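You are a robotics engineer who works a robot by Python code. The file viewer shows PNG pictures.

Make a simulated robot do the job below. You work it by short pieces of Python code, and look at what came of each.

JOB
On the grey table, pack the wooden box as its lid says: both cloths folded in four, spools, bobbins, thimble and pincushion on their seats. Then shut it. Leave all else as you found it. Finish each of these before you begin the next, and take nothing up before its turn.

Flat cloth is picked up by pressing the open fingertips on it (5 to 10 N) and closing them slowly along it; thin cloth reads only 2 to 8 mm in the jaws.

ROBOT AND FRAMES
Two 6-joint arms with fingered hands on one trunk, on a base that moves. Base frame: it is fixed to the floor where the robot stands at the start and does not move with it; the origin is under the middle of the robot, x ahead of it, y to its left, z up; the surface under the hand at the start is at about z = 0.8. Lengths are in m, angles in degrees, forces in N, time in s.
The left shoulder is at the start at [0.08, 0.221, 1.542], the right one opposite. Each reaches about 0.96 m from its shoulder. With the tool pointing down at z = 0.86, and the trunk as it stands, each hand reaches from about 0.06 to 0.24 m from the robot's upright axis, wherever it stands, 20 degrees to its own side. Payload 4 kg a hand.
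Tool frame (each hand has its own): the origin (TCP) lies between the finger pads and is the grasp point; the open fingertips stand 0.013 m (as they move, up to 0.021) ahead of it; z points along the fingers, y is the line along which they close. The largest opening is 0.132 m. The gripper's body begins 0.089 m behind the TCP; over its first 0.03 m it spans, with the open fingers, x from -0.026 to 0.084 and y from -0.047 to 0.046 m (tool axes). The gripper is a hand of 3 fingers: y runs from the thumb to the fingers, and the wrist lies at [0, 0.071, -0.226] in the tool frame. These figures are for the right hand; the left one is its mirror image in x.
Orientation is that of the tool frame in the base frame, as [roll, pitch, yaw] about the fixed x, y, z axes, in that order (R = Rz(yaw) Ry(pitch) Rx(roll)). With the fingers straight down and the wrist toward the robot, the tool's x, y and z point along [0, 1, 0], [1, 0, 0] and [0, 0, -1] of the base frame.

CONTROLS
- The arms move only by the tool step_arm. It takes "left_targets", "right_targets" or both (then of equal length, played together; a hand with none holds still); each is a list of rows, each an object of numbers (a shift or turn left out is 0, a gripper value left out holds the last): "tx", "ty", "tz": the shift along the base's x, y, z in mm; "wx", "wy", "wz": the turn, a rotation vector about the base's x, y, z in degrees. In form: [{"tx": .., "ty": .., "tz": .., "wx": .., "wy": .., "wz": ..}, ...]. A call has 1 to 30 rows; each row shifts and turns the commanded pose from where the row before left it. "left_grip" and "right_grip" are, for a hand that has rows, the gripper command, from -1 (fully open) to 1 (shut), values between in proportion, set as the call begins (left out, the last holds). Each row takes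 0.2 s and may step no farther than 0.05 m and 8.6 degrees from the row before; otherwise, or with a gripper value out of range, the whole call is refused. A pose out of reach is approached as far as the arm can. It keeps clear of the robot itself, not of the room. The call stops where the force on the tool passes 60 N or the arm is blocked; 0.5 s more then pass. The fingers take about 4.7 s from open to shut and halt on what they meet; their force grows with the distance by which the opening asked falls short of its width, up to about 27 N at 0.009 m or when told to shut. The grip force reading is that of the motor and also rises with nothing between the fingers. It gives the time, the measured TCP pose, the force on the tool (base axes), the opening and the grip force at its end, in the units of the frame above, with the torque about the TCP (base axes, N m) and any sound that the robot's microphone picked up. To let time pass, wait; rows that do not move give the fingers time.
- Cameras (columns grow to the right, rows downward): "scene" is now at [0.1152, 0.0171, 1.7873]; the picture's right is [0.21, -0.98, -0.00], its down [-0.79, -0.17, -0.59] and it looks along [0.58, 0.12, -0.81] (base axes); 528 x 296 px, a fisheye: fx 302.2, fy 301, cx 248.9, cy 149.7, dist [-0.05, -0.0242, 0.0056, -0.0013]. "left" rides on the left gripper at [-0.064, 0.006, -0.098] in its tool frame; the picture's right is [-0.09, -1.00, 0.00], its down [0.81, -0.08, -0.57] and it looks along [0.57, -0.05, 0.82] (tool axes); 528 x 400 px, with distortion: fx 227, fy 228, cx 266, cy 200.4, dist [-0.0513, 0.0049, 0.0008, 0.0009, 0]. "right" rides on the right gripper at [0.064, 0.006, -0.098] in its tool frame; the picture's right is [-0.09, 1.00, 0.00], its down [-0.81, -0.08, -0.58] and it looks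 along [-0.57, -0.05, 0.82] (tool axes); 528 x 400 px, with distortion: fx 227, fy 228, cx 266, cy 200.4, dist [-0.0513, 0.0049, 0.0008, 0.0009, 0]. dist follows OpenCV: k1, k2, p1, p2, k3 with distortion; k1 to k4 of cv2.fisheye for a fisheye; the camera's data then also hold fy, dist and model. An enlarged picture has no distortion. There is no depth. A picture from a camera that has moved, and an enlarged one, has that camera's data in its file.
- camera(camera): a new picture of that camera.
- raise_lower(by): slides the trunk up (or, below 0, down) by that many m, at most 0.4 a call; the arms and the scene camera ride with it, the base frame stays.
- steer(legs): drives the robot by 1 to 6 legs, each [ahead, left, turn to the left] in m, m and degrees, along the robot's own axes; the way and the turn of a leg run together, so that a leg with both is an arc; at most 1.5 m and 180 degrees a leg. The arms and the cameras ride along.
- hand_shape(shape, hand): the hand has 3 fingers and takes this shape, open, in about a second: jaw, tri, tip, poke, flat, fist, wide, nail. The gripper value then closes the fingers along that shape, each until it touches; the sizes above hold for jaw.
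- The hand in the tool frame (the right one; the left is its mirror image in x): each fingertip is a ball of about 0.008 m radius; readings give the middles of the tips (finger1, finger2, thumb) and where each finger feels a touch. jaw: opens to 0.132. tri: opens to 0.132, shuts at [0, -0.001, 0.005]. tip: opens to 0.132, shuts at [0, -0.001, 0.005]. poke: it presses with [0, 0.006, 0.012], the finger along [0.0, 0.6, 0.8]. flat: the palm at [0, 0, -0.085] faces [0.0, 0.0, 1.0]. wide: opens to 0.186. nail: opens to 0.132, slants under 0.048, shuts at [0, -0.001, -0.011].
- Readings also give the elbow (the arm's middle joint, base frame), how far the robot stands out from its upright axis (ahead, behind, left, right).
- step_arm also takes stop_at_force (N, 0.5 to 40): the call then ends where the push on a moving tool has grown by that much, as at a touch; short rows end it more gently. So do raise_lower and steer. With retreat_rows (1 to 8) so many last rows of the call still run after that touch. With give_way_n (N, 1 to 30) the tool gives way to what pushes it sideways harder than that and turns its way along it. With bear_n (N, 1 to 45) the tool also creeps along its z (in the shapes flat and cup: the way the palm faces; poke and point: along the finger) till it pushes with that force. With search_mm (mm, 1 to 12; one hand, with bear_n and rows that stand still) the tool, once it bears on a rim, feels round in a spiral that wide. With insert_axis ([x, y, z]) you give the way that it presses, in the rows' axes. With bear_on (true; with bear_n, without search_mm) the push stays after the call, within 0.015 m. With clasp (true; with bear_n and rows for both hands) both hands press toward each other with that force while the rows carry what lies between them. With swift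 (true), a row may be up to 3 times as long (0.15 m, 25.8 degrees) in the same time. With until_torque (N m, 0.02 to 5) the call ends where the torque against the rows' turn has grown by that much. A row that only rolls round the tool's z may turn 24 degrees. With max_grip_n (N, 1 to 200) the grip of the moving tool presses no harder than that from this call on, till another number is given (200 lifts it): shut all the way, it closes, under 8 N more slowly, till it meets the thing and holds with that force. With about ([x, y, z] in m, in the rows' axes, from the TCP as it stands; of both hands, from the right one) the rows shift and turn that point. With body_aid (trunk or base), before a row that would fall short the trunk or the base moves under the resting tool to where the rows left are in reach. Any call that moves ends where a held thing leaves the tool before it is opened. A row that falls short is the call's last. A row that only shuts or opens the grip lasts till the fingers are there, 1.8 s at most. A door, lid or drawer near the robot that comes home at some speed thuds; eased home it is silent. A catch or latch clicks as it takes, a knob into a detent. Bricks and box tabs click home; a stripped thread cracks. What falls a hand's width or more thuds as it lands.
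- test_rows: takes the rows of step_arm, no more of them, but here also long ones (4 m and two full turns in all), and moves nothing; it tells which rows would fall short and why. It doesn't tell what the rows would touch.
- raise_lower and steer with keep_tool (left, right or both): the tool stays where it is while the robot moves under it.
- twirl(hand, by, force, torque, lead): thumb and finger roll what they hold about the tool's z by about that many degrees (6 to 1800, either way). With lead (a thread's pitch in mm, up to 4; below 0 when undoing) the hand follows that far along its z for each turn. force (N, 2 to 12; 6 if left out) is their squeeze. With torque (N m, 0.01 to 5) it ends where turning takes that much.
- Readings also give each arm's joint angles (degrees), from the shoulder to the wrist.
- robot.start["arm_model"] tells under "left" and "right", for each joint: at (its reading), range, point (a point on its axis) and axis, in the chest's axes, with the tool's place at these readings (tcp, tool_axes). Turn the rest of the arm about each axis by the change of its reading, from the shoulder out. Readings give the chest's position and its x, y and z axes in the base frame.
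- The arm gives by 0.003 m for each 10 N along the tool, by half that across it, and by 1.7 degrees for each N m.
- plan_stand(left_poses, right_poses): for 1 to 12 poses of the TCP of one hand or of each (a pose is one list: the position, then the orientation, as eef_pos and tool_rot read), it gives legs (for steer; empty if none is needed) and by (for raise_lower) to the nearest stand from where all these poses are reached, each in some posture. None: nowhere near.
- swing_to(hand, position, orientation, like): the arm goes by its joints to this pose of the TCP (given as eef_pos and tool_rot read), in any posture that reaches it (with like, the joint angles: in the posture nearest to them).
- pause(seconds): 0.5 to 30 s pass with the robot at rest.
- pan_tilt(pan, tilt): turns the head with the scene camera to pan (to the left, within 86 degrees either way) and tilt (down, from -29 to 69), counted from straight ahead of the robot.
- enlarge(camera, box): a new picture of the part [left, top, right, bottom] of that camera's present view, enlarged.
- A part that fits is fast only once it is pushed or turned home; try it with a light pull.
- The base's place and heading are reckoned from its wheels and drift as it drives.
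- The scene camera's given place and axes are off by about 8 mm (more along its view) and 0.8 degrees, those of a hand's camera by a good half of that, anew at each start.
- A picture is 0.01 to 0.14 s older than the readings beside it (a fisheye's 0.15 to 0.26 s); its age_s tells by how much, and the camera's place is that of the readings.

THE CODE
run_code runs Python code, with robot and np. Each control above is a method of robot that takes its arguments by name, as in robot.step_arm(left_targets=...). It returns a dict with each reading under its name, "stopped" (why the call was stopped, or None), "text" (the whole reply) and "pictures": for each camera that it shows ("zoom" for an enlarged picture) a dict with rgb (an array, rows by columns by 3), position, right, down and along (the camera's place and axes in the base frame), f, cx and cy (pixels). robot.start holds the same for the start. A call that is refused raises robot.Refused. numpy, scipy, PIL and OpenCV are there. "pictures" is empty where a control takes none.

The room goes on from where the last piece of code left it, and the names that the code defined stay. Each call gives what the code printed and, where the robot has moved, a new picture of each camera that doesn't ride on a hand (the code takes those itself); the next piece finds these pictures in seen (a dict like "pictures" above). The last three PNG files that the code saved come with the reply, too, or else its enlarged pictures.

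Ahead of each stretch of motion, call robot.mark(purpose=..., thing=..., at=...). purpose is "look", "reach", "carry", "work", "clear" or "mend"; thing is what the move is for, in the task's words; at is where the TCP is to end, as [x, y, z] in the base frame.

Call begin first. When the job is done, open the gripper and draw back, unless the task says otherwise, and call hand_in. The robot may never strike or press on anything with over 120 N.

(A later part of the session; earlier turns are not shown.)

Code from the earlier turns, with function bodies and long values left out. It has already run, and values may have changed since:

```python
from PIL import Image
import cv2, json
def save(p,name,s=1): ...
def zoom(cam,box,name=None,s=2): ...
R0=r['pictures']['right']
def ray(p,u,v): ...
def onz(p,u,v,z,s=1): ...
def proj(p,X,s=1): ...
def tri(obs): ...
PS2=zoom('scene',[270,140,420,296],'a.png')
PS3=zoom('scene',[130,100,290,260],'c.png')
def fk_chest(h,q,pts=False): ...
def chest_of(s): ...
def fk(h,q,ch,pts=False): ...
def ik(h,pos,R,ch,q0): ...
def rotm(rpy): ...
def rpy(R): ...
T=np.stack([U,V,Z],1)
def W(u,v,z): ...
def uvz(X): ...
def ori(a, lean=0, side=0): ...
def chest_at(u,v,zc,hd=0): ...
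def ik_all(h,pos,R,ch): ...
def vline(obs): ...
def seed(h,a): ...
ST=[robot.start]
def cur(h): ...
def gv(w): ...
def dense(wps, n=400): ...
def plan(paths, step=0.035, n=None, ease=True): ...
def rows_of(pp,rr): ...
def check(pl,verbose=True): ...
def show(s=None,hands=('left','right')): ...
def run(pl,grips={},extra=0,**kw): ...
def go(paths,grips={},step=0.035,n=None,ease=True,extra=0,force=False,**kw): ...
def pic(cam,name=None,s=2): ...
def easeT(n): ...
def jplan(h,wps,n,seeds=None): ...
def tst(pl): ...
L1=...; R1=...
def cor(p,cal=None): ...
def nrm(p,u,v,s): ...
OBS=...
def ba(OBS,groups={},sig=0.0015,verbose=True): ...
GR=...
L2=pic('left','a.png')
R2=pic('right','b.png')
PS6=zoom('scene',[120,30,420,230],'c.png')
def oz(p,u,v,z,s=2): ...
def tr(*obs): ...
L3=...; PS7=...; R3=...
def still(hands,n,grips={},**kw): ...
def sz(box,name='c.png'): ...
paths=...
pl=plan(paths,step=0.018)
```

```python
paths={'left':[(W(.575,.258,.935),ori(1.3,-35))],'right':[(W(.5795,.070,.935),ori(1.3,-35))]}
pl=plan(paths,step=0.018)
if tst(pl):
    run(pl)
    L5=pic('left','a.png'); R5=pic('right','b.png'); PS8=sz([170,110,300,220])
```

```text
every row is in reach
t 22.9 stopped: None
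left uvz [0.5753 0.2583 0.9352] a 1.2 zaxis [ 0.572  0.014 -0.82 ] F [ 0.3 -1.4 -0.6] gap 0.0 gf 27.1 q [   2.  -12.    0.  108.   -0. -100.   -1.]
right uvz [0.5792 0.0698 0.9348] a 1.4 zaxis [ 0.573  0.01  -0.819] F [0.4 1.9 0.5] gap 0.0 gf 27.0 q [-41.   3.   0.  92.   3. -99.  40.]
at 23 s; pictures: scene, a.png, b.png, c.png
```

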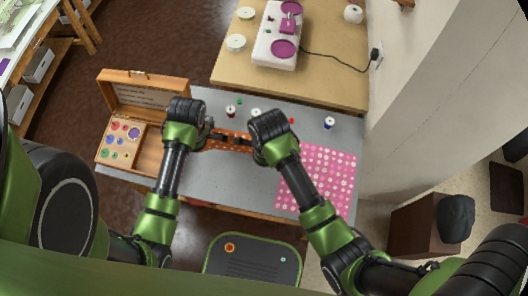

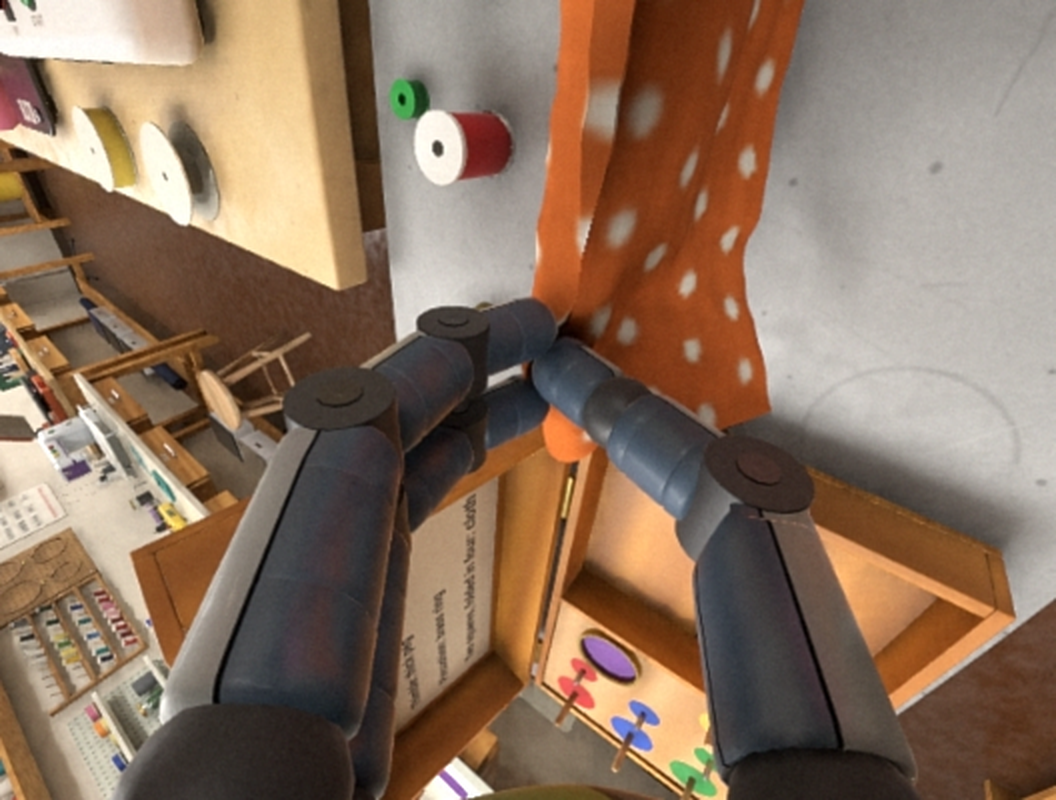

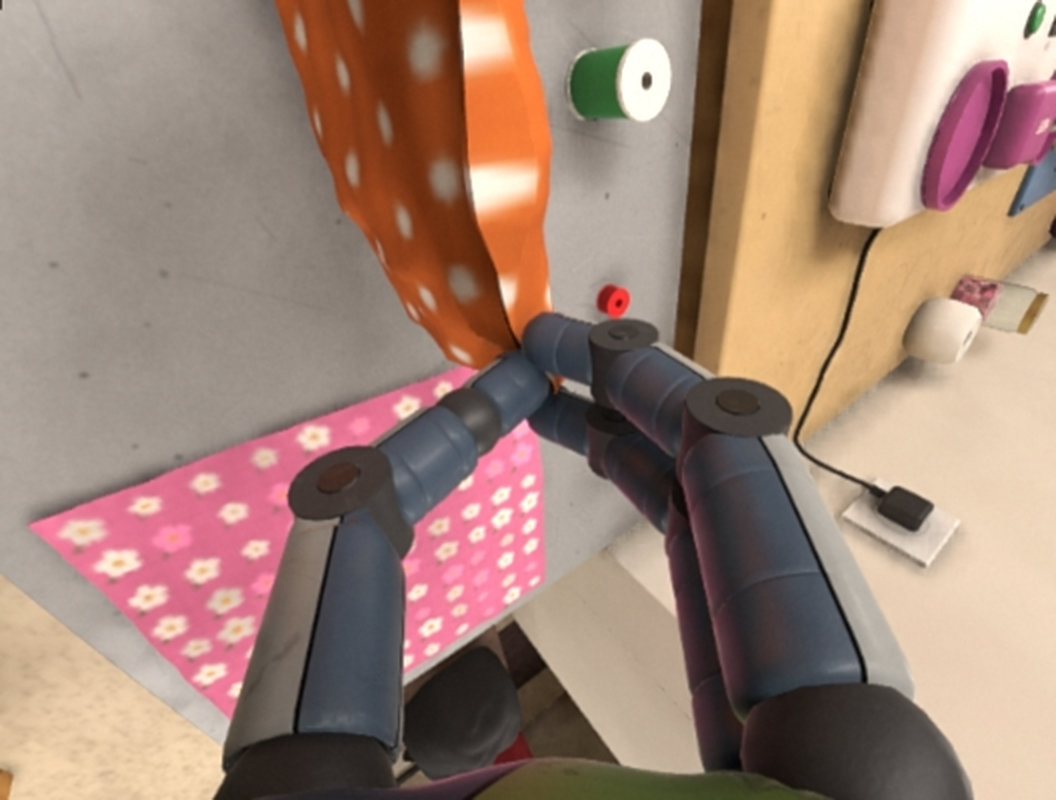

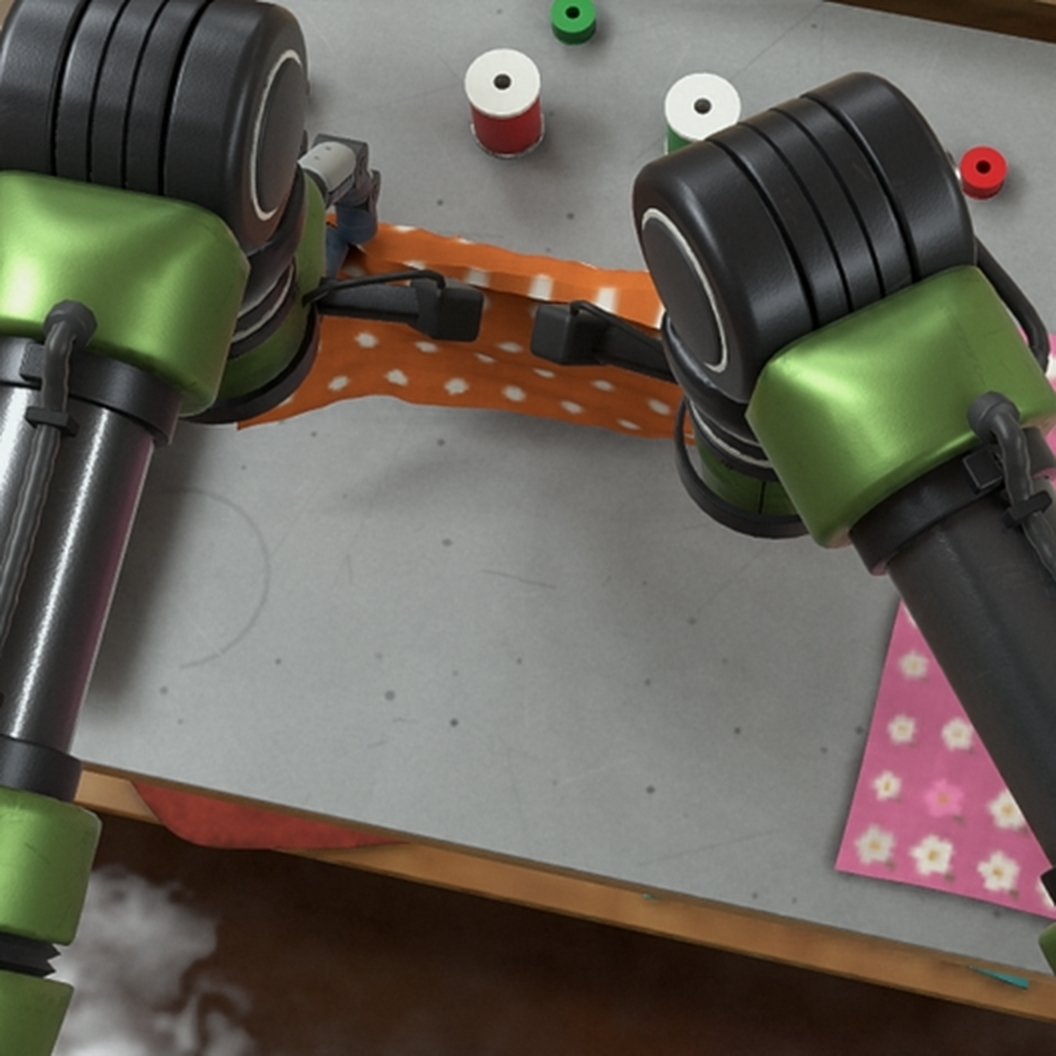

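```python
print('near-left corner',tr((L5,771,412),(PS8,238,428)))
print(tr((L5,745,369),(PS8,338,382)),tr((L5,747,160),(PS8,515,393)))
print('table near edge',oz(PS8,80,764,.799),oz(PS8,1050,975,.799))
```

```text
near-left corner (array([0.522 , 0.2915, 0.8336]), array([0.8, 0.8]))
(array([0.532 , 0.2454, 0.8948]), array([4.4, 4.4])) (array([0.5785, 0.1997, 0.7833]), array([10.4, 10.4]))
table near edge [0.3766 0.3194 0.799 ] [ 0.3859 -0.0813  0.799 ]
at 23 s; pictures: none, as the robot has not moved
```

```python
def both(pts,vl,vr,du=0.0045,a=1.3):
    return {'left':[(W(u,vl,z),ori(a,le)) for u,z,le in pts],'right':[(W(u+du,vr,z),ori(a,le)) for u,z,le in pts]}
robot.mark(purpose='work',thing='orange cloth',at=list(W(.44,.258,.818)))
pl=plan(both([(.595,.928,-38),(.585,.912,-40),(.55,.898,-42),(.52,.882,-42)],.258,.070),step=0.014)
if tst(pl):
    run(pl)
    L5=pic('left','a.png'); R5=pic('right','b.png'); PS8=sz([170,110,300,220])
```

```text
every row is in reach
t 26.2 stopped: None
left uvz [0.5192 0.2575 0.8822] a 1.5 zaxis [ 0.67   0.013 -0.742] F [ 0.8 -1.1  0.3] gap 0.0 gf 26.8 q [  2. -24.   0. 106.   0. -80.  -1.]
right uvz [0.5244 0.0697 0.8823] a 0.9 zaxis [ 0.669  0.018 -0.743] F [0.8 1.1 0.2] gap 0.0 gf 27.1 q [-49.  -5.   0.  90.  -1. -84.  49.]
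at 26 s; pictures: scene, a.png, b.png, c.png
```

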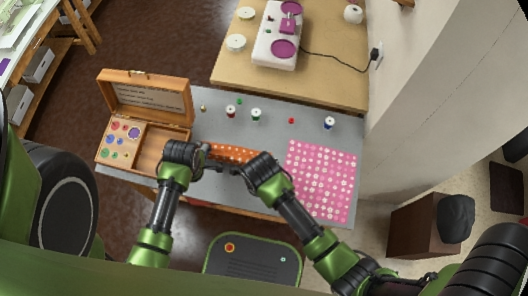

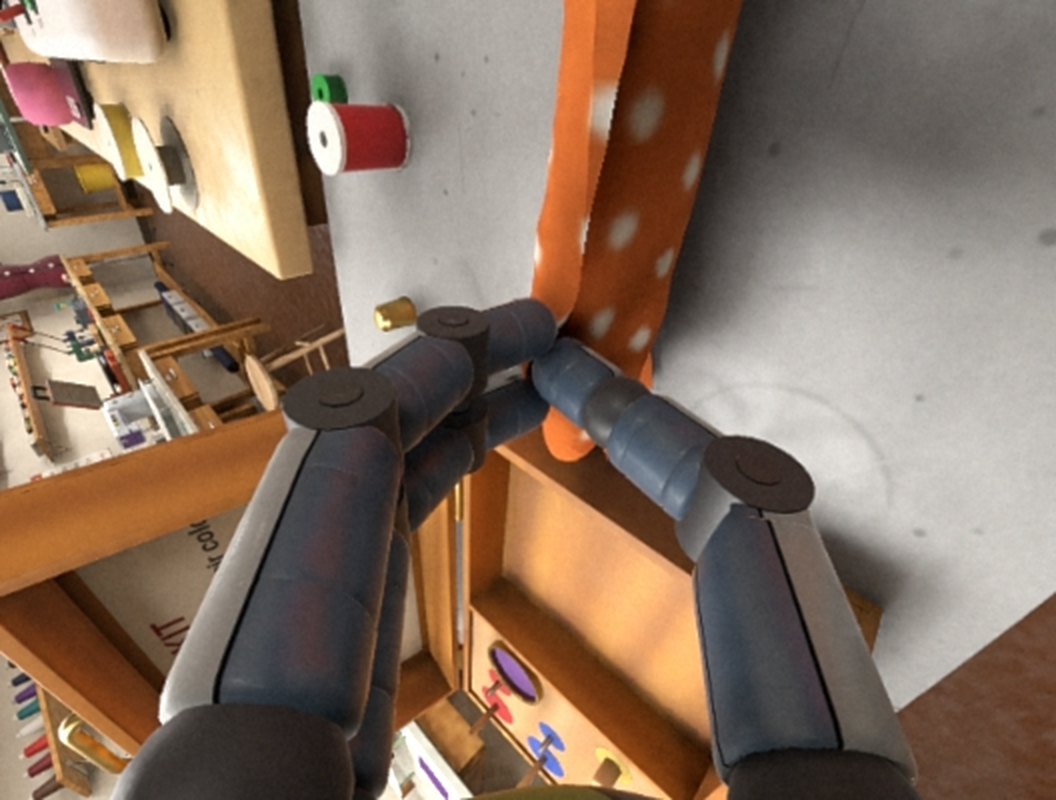

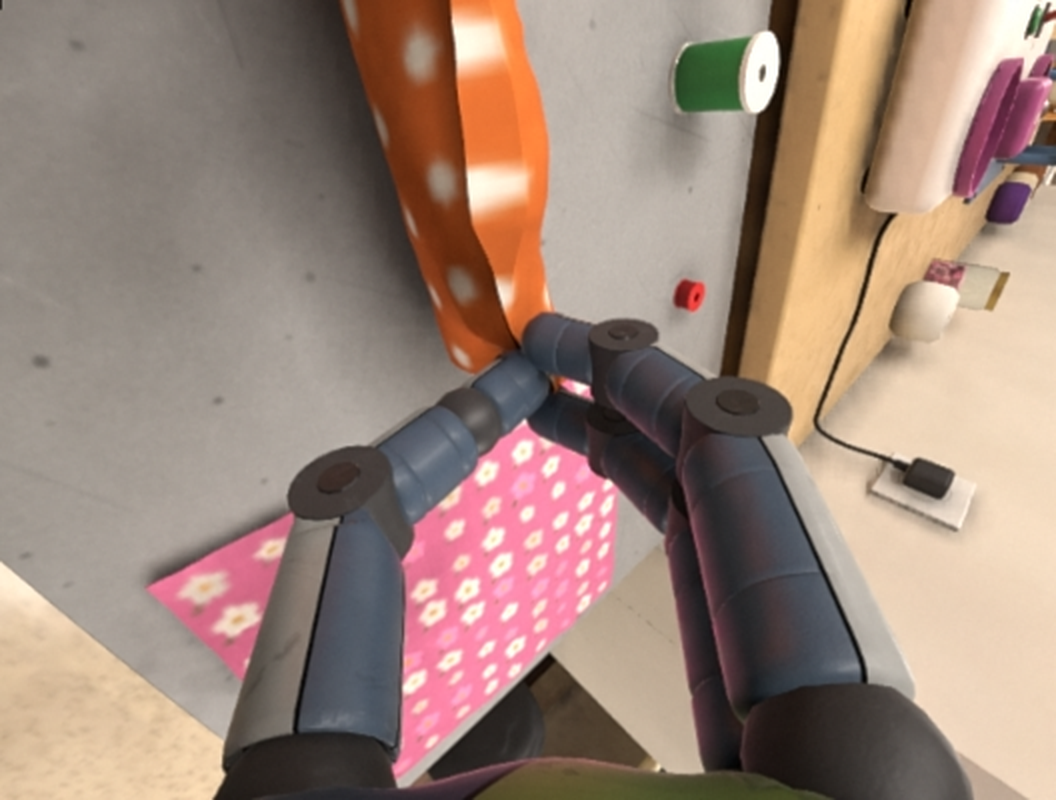

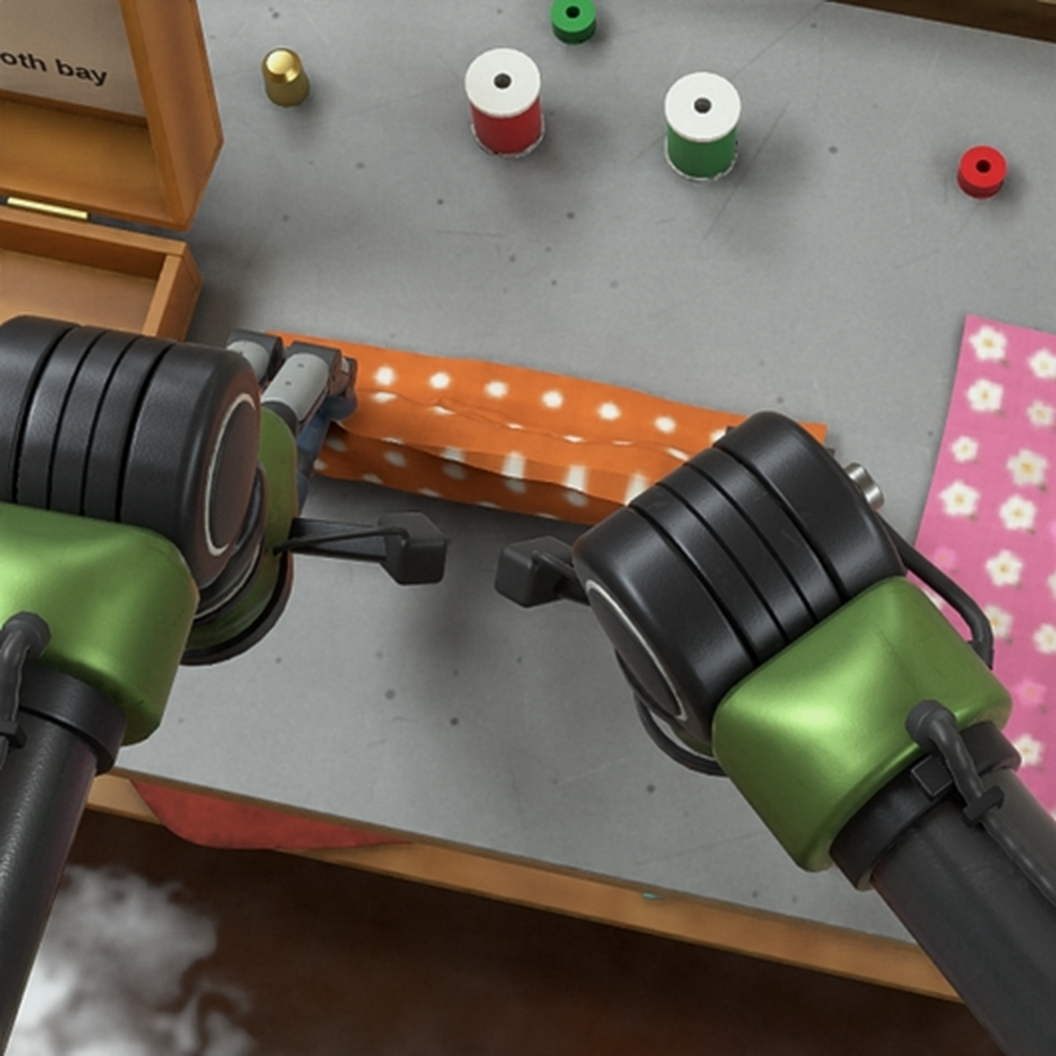

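```python
pl=plan(both([(.485,.858,-40),(.455,.836,-37),(.437,.826,-35)],.2575,.0697),step=0.014)
if tst(pl):
    run(pl,stop_at_force=None) if False else run(pl)
    L5=pic('left','a.png')
    robot.mark(purpose='clear',thing='orange cloth',at=list(W(.40,.2575,.88)))
    still(('left','right'),3,{'left':gv(.02),'right':gv(.02)})
    L5=pic('left','a.png'); R5=pic('right','b.png'); PS8=sz([170,110,300,220])
```

```text
every row is in reach
t 28.6 stopped: None
left uvz [0.4371 0.2576 0.8262] a 1.2 zaxis [ 0.576  0.018 -0.817] F [ 0.5 -1.5  0.2] gap 0.0 gf 27.4 q [  3. -29.   0. 101.  -0. -76.  -1.]
right uvz [0.4409 0.0694 0.8262] a 1.3 zaxis [ 0.575  0.007 -0.818] F [1.1 1.6 0.8] gap 0.0 gf 26.9 q [-58.  -8.   0.  85.   4. -80.  56.]
t 30.0 stopped: None
left uvz [0.437  0.258  0.8261] a 1.1 zaxis [ 0.576  0.02  -0.817] F [ 0.6 -0.1  0.2] gap 0.0192 gf 0.0 q [  3. -29.   0. 101.  -1. -76.  -1.]
right uvz [0.441  0.0693 0.8261] a 1.3 zaxis [ 0.575  0.004 -0.818] F [1.4 0.  0.8] gap 0.0203 gf 0.1 q [-58.  -8.   0.  85.   4. -80.  56.]
at 30 s; pictures: scene, a.png, b.png, c.png
```

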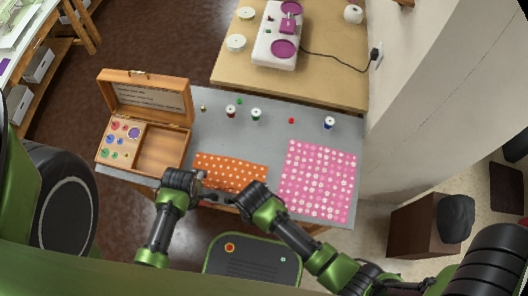

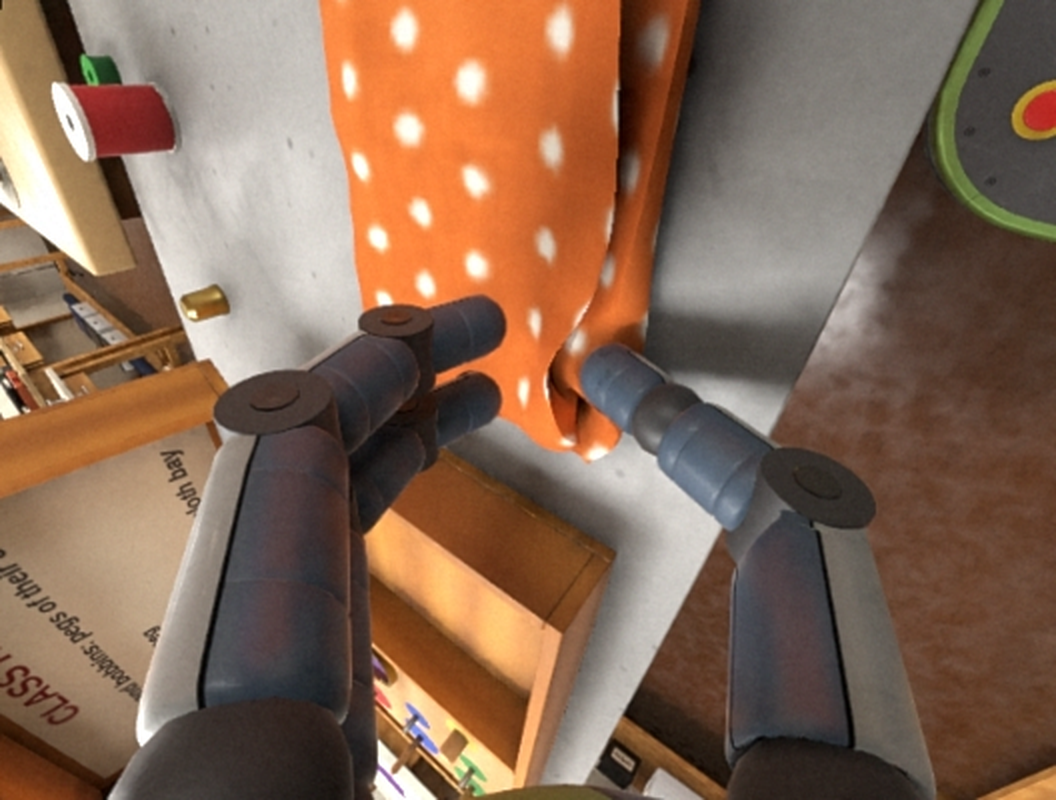

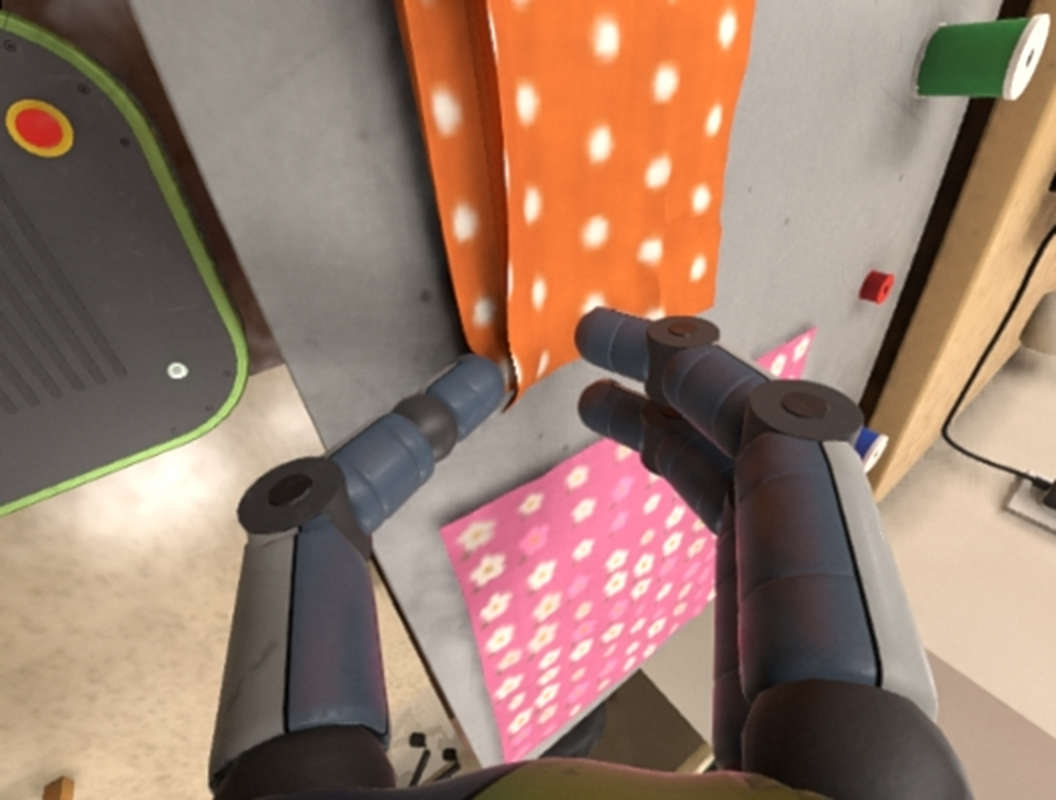

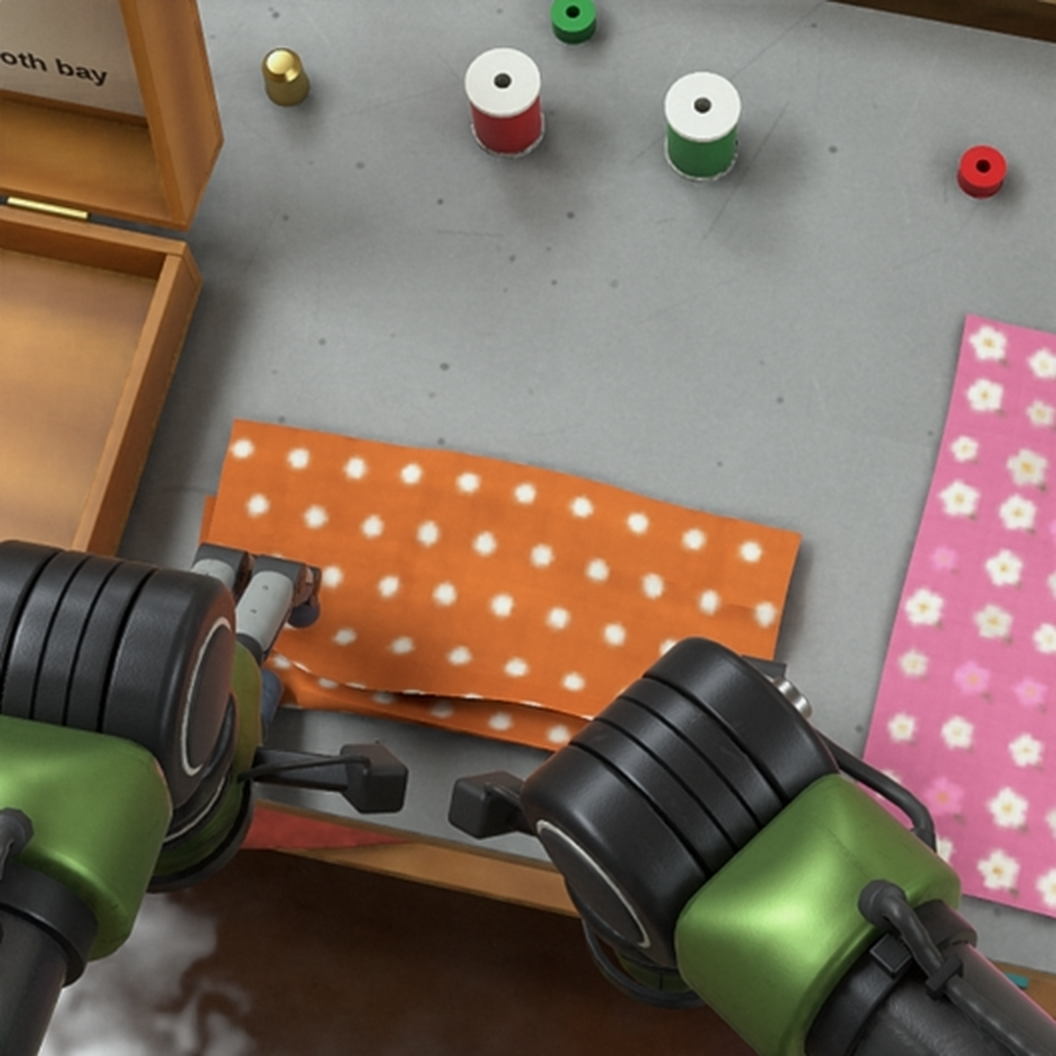

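```python
paths={'left':[(W(.417,.258,.838),ori(1.3,-35)),(W(.405,.262,.89),ori(1.3,-35)),(W(.42,.30,.93),ori(10,-35))],'right':[(W(.421,.069,.838),ori(1.3,-35)),(W(.41,.06,.89),ori(1.3,-35)),(W(.44,-.02,.93),ori(1.3,-37))]}
pl=plan(paths,step=0.025)
if tst(pl):
    run(pl)
    L5=pic('left','a.png'); R5=pic('right','b.png'); PS8=sz([170,110,300,220])
```

```text
left hand would fall short: row 9 (row 9: the arm would meet the robot's body; short by 0.006 m and 1.0 degrees; no clear posture reaches the last pose from here; it does with the base 0.071 m ahead and 0.071 to the left; it does with the tool turned by [3.0, 15.0, 0.0] degrees about the base axes; with body_aid the robot looks for a place from which the rows are in reach)
at 30 s; pictures: scene
```

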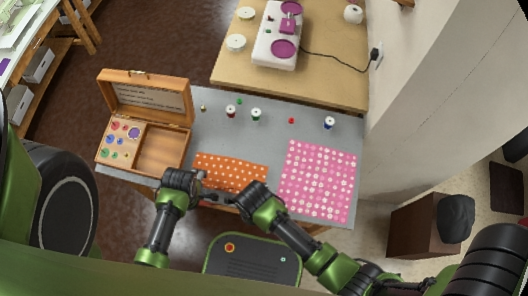

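```python
paths={'left':[(W(.419,.258,.838),ori(1.3,-35)),(W(.42,.258,.88),ori(10,-30)),(W(.46,.26,.91),ori(50,-12))],'right':[(W(.423,.069,.838),ori(1.3,-35)),(W(.42,.05,.88),ori(1.3,-35)),(W(.47,-.07,.93),ori(1.3,-37))]}
pl=plan(paths,step=0.03)
if tst(pl):
    run(pl)
    L5=pic('left','a.png'); R5=pic('right','b.png'); PS8=sz([170,110,300,220])
```

```text
every row is in reach
t 34.0 stopped: None
left uvz [0.4596 0.2594 0.9099] a 50.1 zaxis [ 0.132  0.156 -0.979] F [-0.2 -0.6  0.6] gap 0.0192 gf 0.0 q [   6.  -16.    0.  108.   21. -112.   48.]
right uvz [ 0.4702 -0.0695  0.9298] a 1.5 zaxis [ 0.599  0.02  -0.801] F [0.1 0.6 0.5] gap 0.02 gf 0.1 q [-33. -24.   0. 115.   2. -94.  32.]
at 34 s; pictures: scene, a.png, b.png, c.png
```

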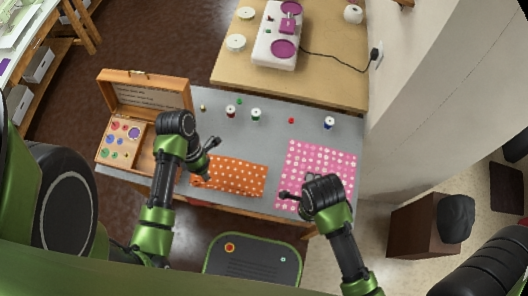

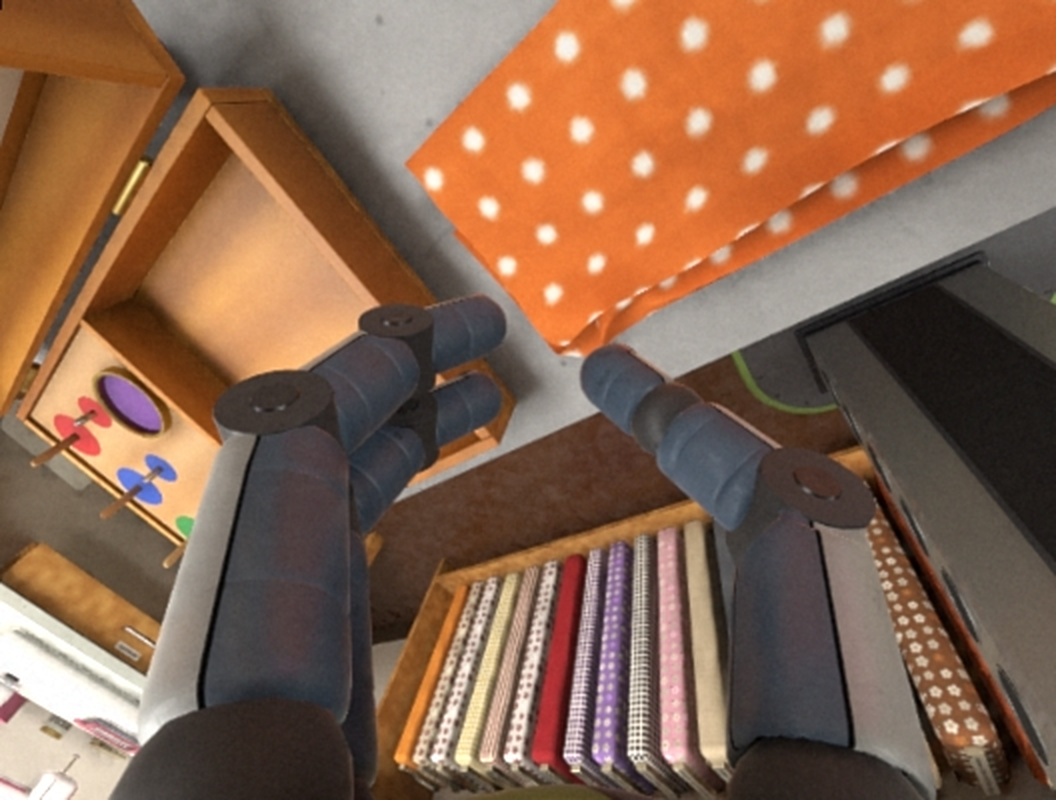

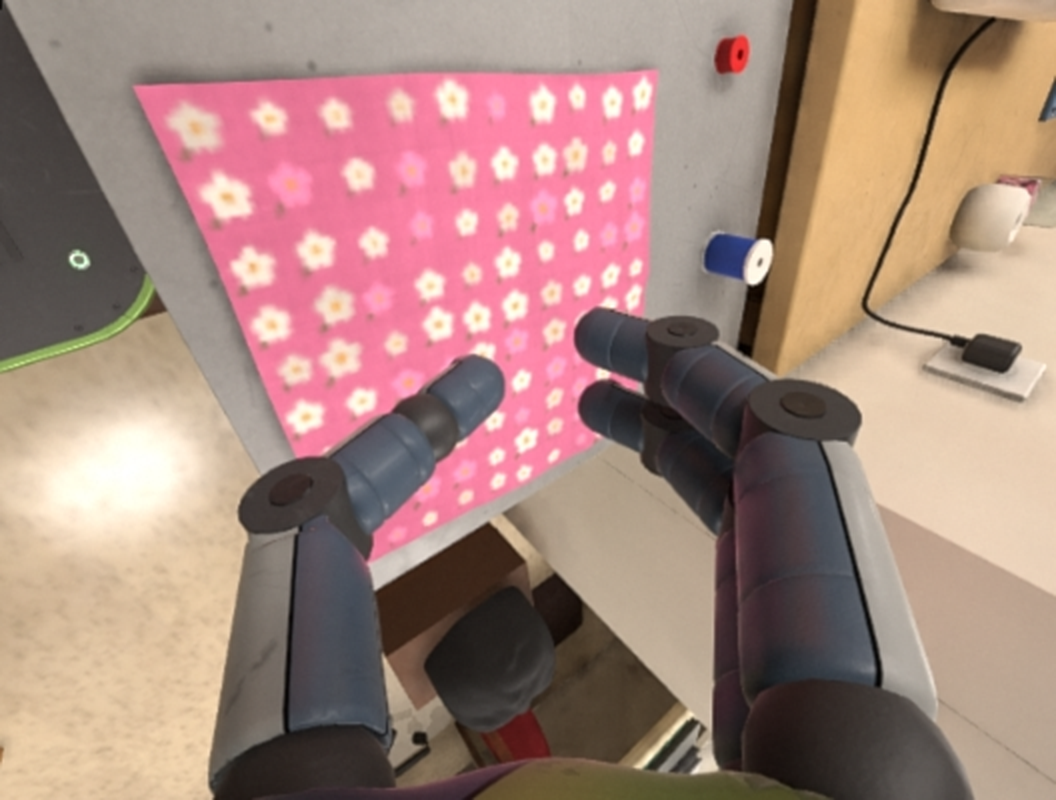

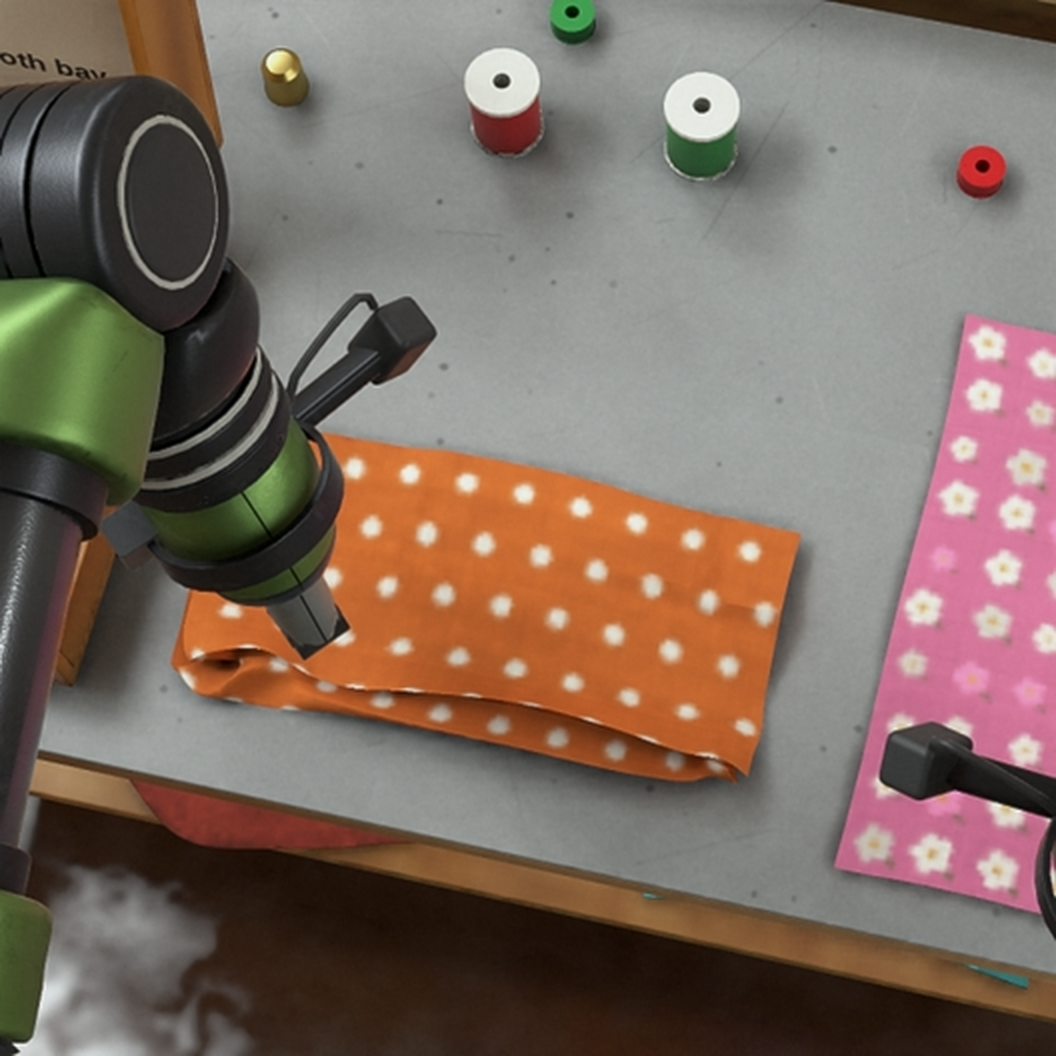

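```python
def hz(cam,box,name):
    p=zoom(cam,box,name); p['cam']=cam; return p
A1=hz('left',[180,40,380,200],'a.png')
A2=hz('left',[300,0,528,170],'b.png')
def topview(p,u0,u1,v0,v1,z,name=None,res=0.0004,grid=0.02):
    us=np.arange(u1,u0,-res); vs=np.arange(v1,v0,-res)
    VV,UU=np.meshgrid(vs,us); X_=np.stack([UU,VV,np.full_like(UU,z)],-1).reshape(-1,3)@T.T
    uv=proj(cor(p),X_).reshape(len(us),len(vs),2).astype(np.float32)
    im=cv2.remap(np.ascontiguousarray(p['rgb']).astype(np.uint8),uv[...,0],uv[...,1],cv2.INTER_CUBIC)
    if grid:
        for u in np.arange(np.ceil(u0/grid)*grid,u1,grid):
            y=int(round((u1-u)/res)); im[max(min(y,len(us)-1),0),::4]=(0,255,255); cv2.putText(im,'%.3f'%u,(2,y-2),0,0.4,(0,0,0),1)
        for v in np.arange(np.ceil(v0/grid)*grid,v1,grid):
            x=int(round((v1-v)/res)); im[::4,max(min(x,len(vs)-1),0)]=(0,255,255); cv2.putText(im,'%.2f'%v,(x+2,12),0,0.4,(0,0,0),1)
    if name: Image.fromarray(im).save(name)
    return im
_=topview(PS8,.38,.60,0.0,.34,.803,'c.png')
print(oz(L5,405,163,.803),oz(L5,456,232,.801),oz(L5,562,352,.81))
```

```text
[0.5394 0.3019 0.803 ] [0.5042 0.3019 0.801 ] [0.4315 0.2881 0.81  ]
at 34 s; pictures: a.png, b.png, c.png
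```

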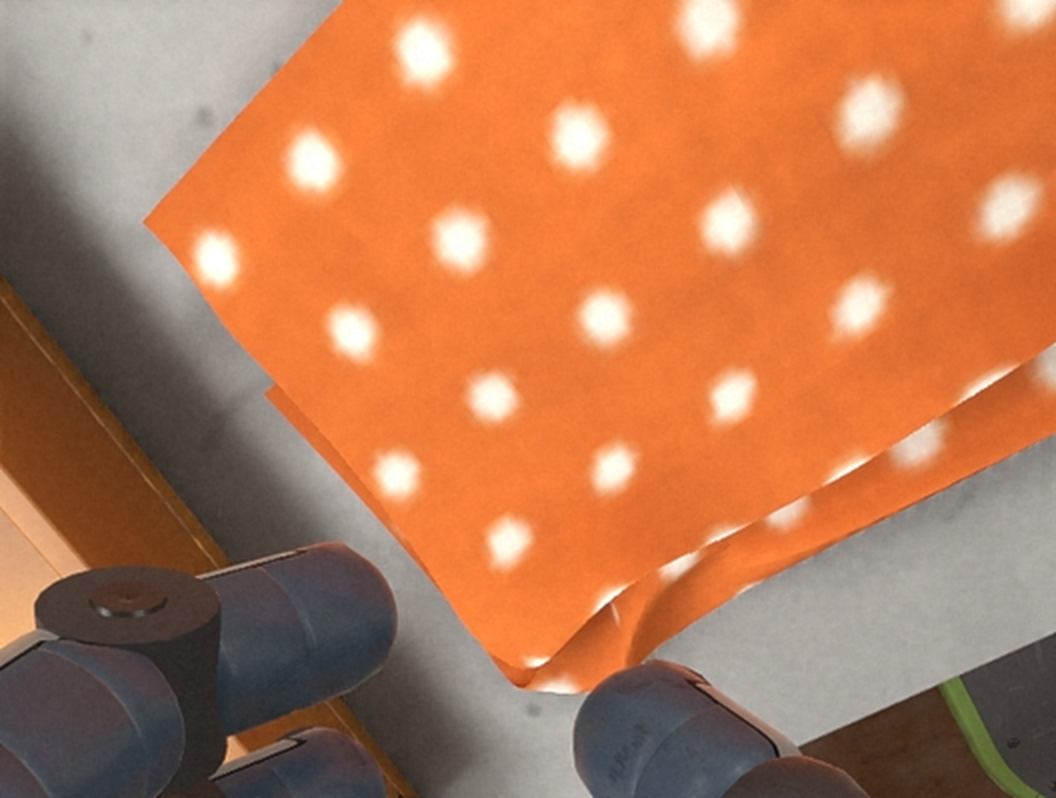

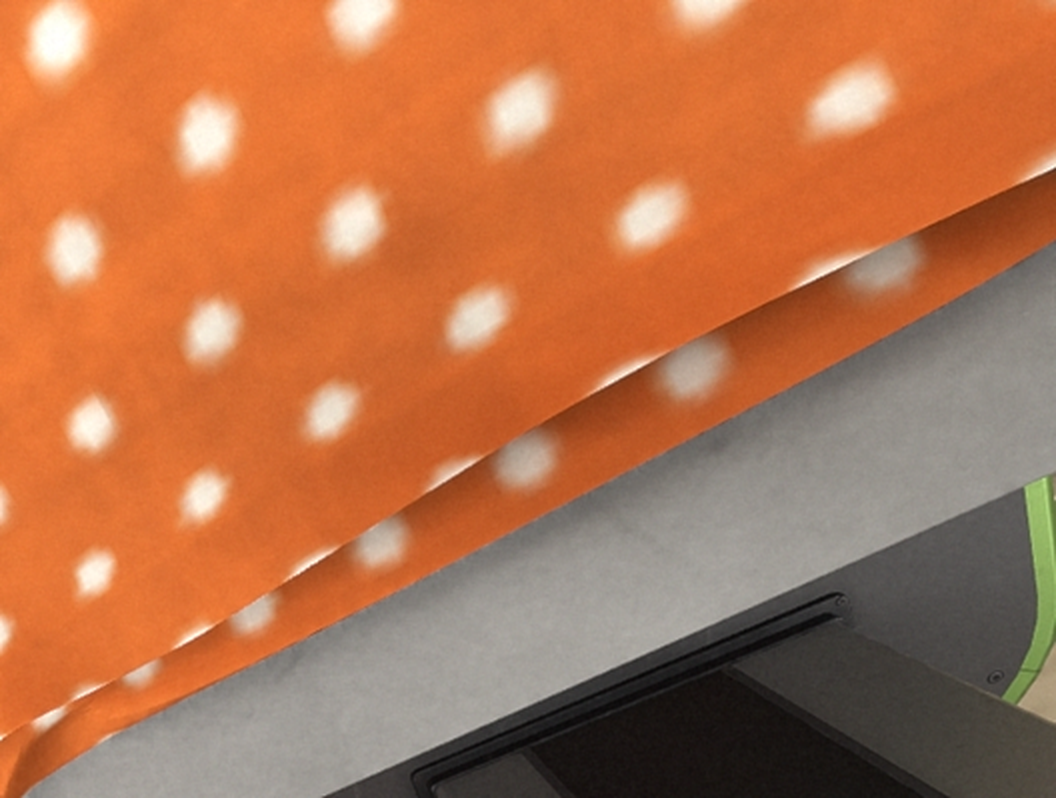

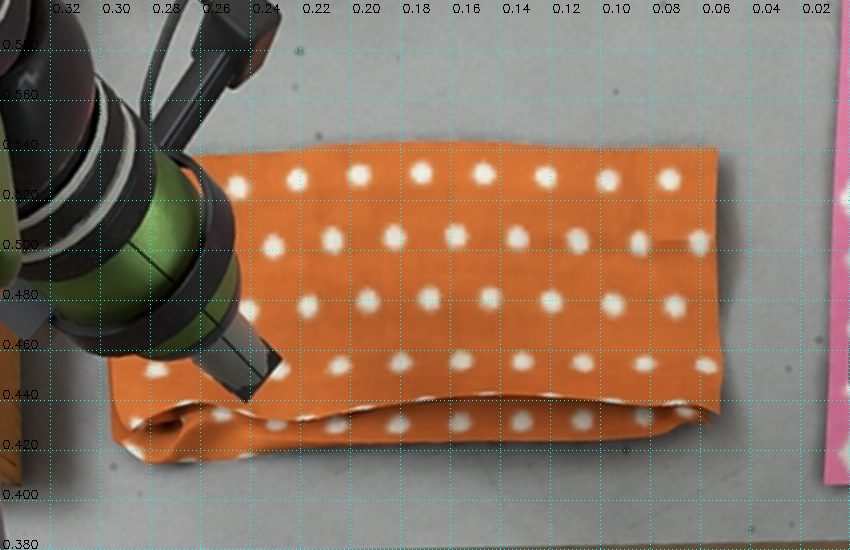

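```python
def dots(p):
    im=np.asarray(p['rgb']).astype(np.float32); r,g,b=im[...,0],im[...,1],im[...,2]
    org=((r>1.55*g)&(g>1.25*b)&(r>2.3*b)&(r>90)).astype(np.uint8)
    ratio=b/(r+1)
    n,lab,st,cen=cv2.connectedComponentsWithStats(((ratio>0.55)&(r>100)).astype(np.uint8),connectivity=4)
    out=[]
    for i in range(1,n):
        x,y,w,h,a=st[i]
        if a<5 or a>1500 or x<2 or y<2 or x+w>im.shape[1]-2 or y+h>im.shape[0]-2: continue
        m=(lab==i).astype(np.uint8); k=np.ones((3,3),np.uint8); d1=cv2.dilate(m,k,iterations=2); ring=cv2.dilate(m,k,iterations=3)-d1
        if org[ring>0].mean()<0.9: continue
        wgt=np.clip((ratio-np.median(ratio[ring>0])-0.05)/0.45,0,1)*d1; ys,xs=np.nonzero(wgt>0); ww=wgt[ys,xs]
        out.append([(xs*ww).sum()/ww.sum(),(ys*ww).sum()/ww.sum()])
    return (np.array(out)+.5)*2-.5
def dotobs(pics,tag,z=.8005,tol=0.009):
    G=[]
    for p in pics:
        D=dots(p); cp=cor(p); k=0
        for u,v in D:
            X_=onz(cp,u,v,z,2); t=uvz(X_)
            if not(.39<t[0]<.67 and .04<t[1]<.31): continue
            k+=1
            for g in G:
                if np.linalg.norm(g[0]-X_)<tol: g[1].append((p,u,v)); break
            else: G.append([X_,[(p,u,v)]])
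        print(k,end=' ')
    return {'_%s%d'%(tag,i):g[1] for i,g in enumerate(G) if len(g[1])>=2 and any(o[0]['cam']!='scene' for o in g[1]) and len({tuple(np.round(o[0]['position'],2)) for o in g[1]})>1}
D2=dotobs([L3,R3,L2,R2,PS6,PS7],'b'); D1=dotobs([L1,R1,R0,PS2,PS3],'a'); print(len(D1),len(D2))
import random; random.seed(0)
D1=dict(random.sample(list(D1.items()),min(25,len(D1)))); D2=dict(random.sample(list(D2.items()),min(45,len(D2))))
OBS2=dict(OBS); OBS2.update(D1); OBS2.update(D2)
OBS2['rs2']=[(PS8,501,81),(L2,430,134),(PS7,700,422)]
OBS2['gs2']=[(PS8,702,105),(R2,652,33)]
OBS2['rb2']=[(PS8,982,166),(R2,626,239),(R5,740,54)]
OBS2['bs2']=[(PS6,678,523),(R3,1002,716),(R5,760,262)]
GR2=dict(GR); GR2['cl']=GR['cl']+list(D1)+list(D2); GR2['sp']=GR['sp']+['rs2','gs2','bs2']; GR2['bo']=GR['bo']+['rb2']
X=ba(OBS2,GR2)
r4l=[(553,293),(645,233),(696,198),(756,160),(821,120),(895,78),(976,34)]; r4s=[(230,610),(343,637),(401,646),(458,656),(515,668),(573,682),(629,697)]
for a,b in zip(r4l,r4s): print('r4',tr((L5,*a),(PS8,*b)))
for a,b in zip([(720,256),(780,223),(845,187),(917,146),(993,106)],[(327,686),(383,700),(441,713),(499,724),(557,736)]): print('r6',tr((L5,*a),(PS8,*b)))
```

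```text
35 32 47 36 61 54 46 36 51 77 39 87 80
scene [ 0.46 -0.89 -0.88] [ 1.  -3.4 22.8] sd [0.19 0.16 0.09] [2.9 3.2 1.4]
left [-0.39 -0.41  0.42] [-2.1  1.5 -0.9] sd [0.08 0.11 0.11] [0.7 1.2 0.6]
right [-0.05 -0.26  0.25] [-1.9 -0.8 -6.8] sd [0.1  0.13 0.1 ] [0.8 0.9 1.1]
rms 0.5491931862931728
pr [0.5565 0.63   0.8676] [0.5 0.2 0.2]
pb [0.5016 0.63   0.8674] [0.8 0.6 0.3]
pg [0.4469 0.6291 0.8677] [0.6 0.2 0.3]
sr [0.5571 0.5858 0.8489] [0.8 0.5 0.5]
sb [0.5024 0.5855 0.849 ] [1.1 0.7 0.6]
sg [0.4475 0.585  0.849 ] [0.8 0.3 0.5]
pt [0.4579 0.5372 0.851 ] [1.1 0.4]
oFR [0.6546 0.0567 0.8041] [1.1 0.3 0.7]
pFL [0.658  0.0059 0.8038] [0.2 0.9 0.9]
pFR [ 0.6515 -0.2425  0.8034] [1.3 1.1 1.1]
oNR [0.4038 0.0524 0.8044] [0.4 0.9 0.2]
pNL [0.4087 0.0137 0.8037] [0.6 1.5 0.6]
oFL [0.6487 0.3059 0.8042] [0.8 0.6]
oNL [0.398  0.3022 0.8045] [1.5 0.9]
rs [0.7052 0.2252 0.8417] [0.2 0.2 0.3]
gs [0.7131 0.1372 0.8417] [0.5 0.2 0.3]
gb [0.7634 0.2088 0.8113] [0.2 0.4 0.7]
rb [0.7268 0.0119 0.8117] [0.4 0.6 0.4]
bs [ 0.7399 -0.1201  0.8419] [0.4 0.3]
boxFL [0.5959 0.662  0.8391] [1.8 0.6 0.8]
boxNL [0.4071 0.6601 0.8391] [0.7 0.2 0.4]
rs2 [0.7047 0.2278 0.8418] [0.2 0.3 0.7]
gs2 [0.7127 0.1392 0.8417] [0.3 0.4]
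rb2 [0.7276 0.0141 0.8115] [0.1 0.2 0.2]
bs2 [ 0.7411 -0.1174  0.842 ] [1.7 0.8 0.2]
r4 (array([0.4541, 0.2802, 0.8089]), array([0.4, 0.4]))
r4 (array([0.4551, 0.2324, 0.8041]), array([0.1, 0.1]))
r4 (array([0.4568, 0.2084, 0.8038]), array([0.3, 0.3]))
r4 (array([0.4579, 0.184 , 0.8048]), array([0.3, 0.3]))
r4 (array([0.4584, 0.1599, 0.804 ]), array([0.4, 0.4]))
r4 (array([0.4581, 0.1353, 0.8035]), array([0.7, 0.7]))
r4 (array([0.4573, 0.1112, 0.8034]), array([0.6, 0.6]))
r6 (array([0.4326, 0.2196, 0.8222]), array([10.3, 10.3]))
r6 (array([0.433 , 0.1962, 0.8253]), array([10.1, 10.1]))
r6 (array([0.4336, 0.1733, 0.8268]), array([9.3, 9.3]))
r6 (array([0.4348, 0.1505, 0.8279]), array([8.6, 8.6]))
r6 (array([0.4352, 0.1282, 0.8274]), array([7.4, 7.4]))
at 34 s; pictures: none, as the robot has not moved
```

```python
l6=[(720,256),(780,223),(845,187),(917,146),(993,106)]; s6=[(272,665),(327,686),(383,700),(441,713),(499,724),(557,736),(615,750),(675,761)]
for a in l6:
    print('r6',min([tr((L5,*a),(PS8,*b)) for b in s6],key=lambda t:t[1][0]))
l5=[(745,232),(812,190),(885,146),(975,105)]; s5=[(355,688),(410,693),(472,699),(530,707),(590,718),(650,737)]
for a in l5:
    print('r5',min([tr((L5,*a),(PS8,*b)) for b in s5],key=lambda t:t[1][0]))
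A3=sz([185,172,270,205],'c.png')
```

```text
r6 (array([0.4319, 0.2092, 0.808 ]), array([0.9, 0.9]))
r6 (array([0.4322, 0.1846, 0.8072]), array([0.8, 0.8]))
r6 (array([0.4331, 0.1603, 0.8074]), array([0.9, 0.9]))
r6 (array([0.4339, 0.1358, 0.8068]), array([0.6, 0.6]))
r6 (array([0.4338, 0.1117, 0.8055]), array([0.9, 0.9]))
r5 (array([0.4368, 0.1979, 0.8112]), array([0.2, 0.2]))
r5 (array([0.4396, 0.1723, 0.8135]), array([0.2, 0.2]))
r5 (array([0.4416, 0.148 , 0.8153]), array([0.1, 0.1]))
r5 (array([0.4412, 0.1232, 0.8199]), array([0.5, 0.5]))
at 34 s; pictures: c.png
```

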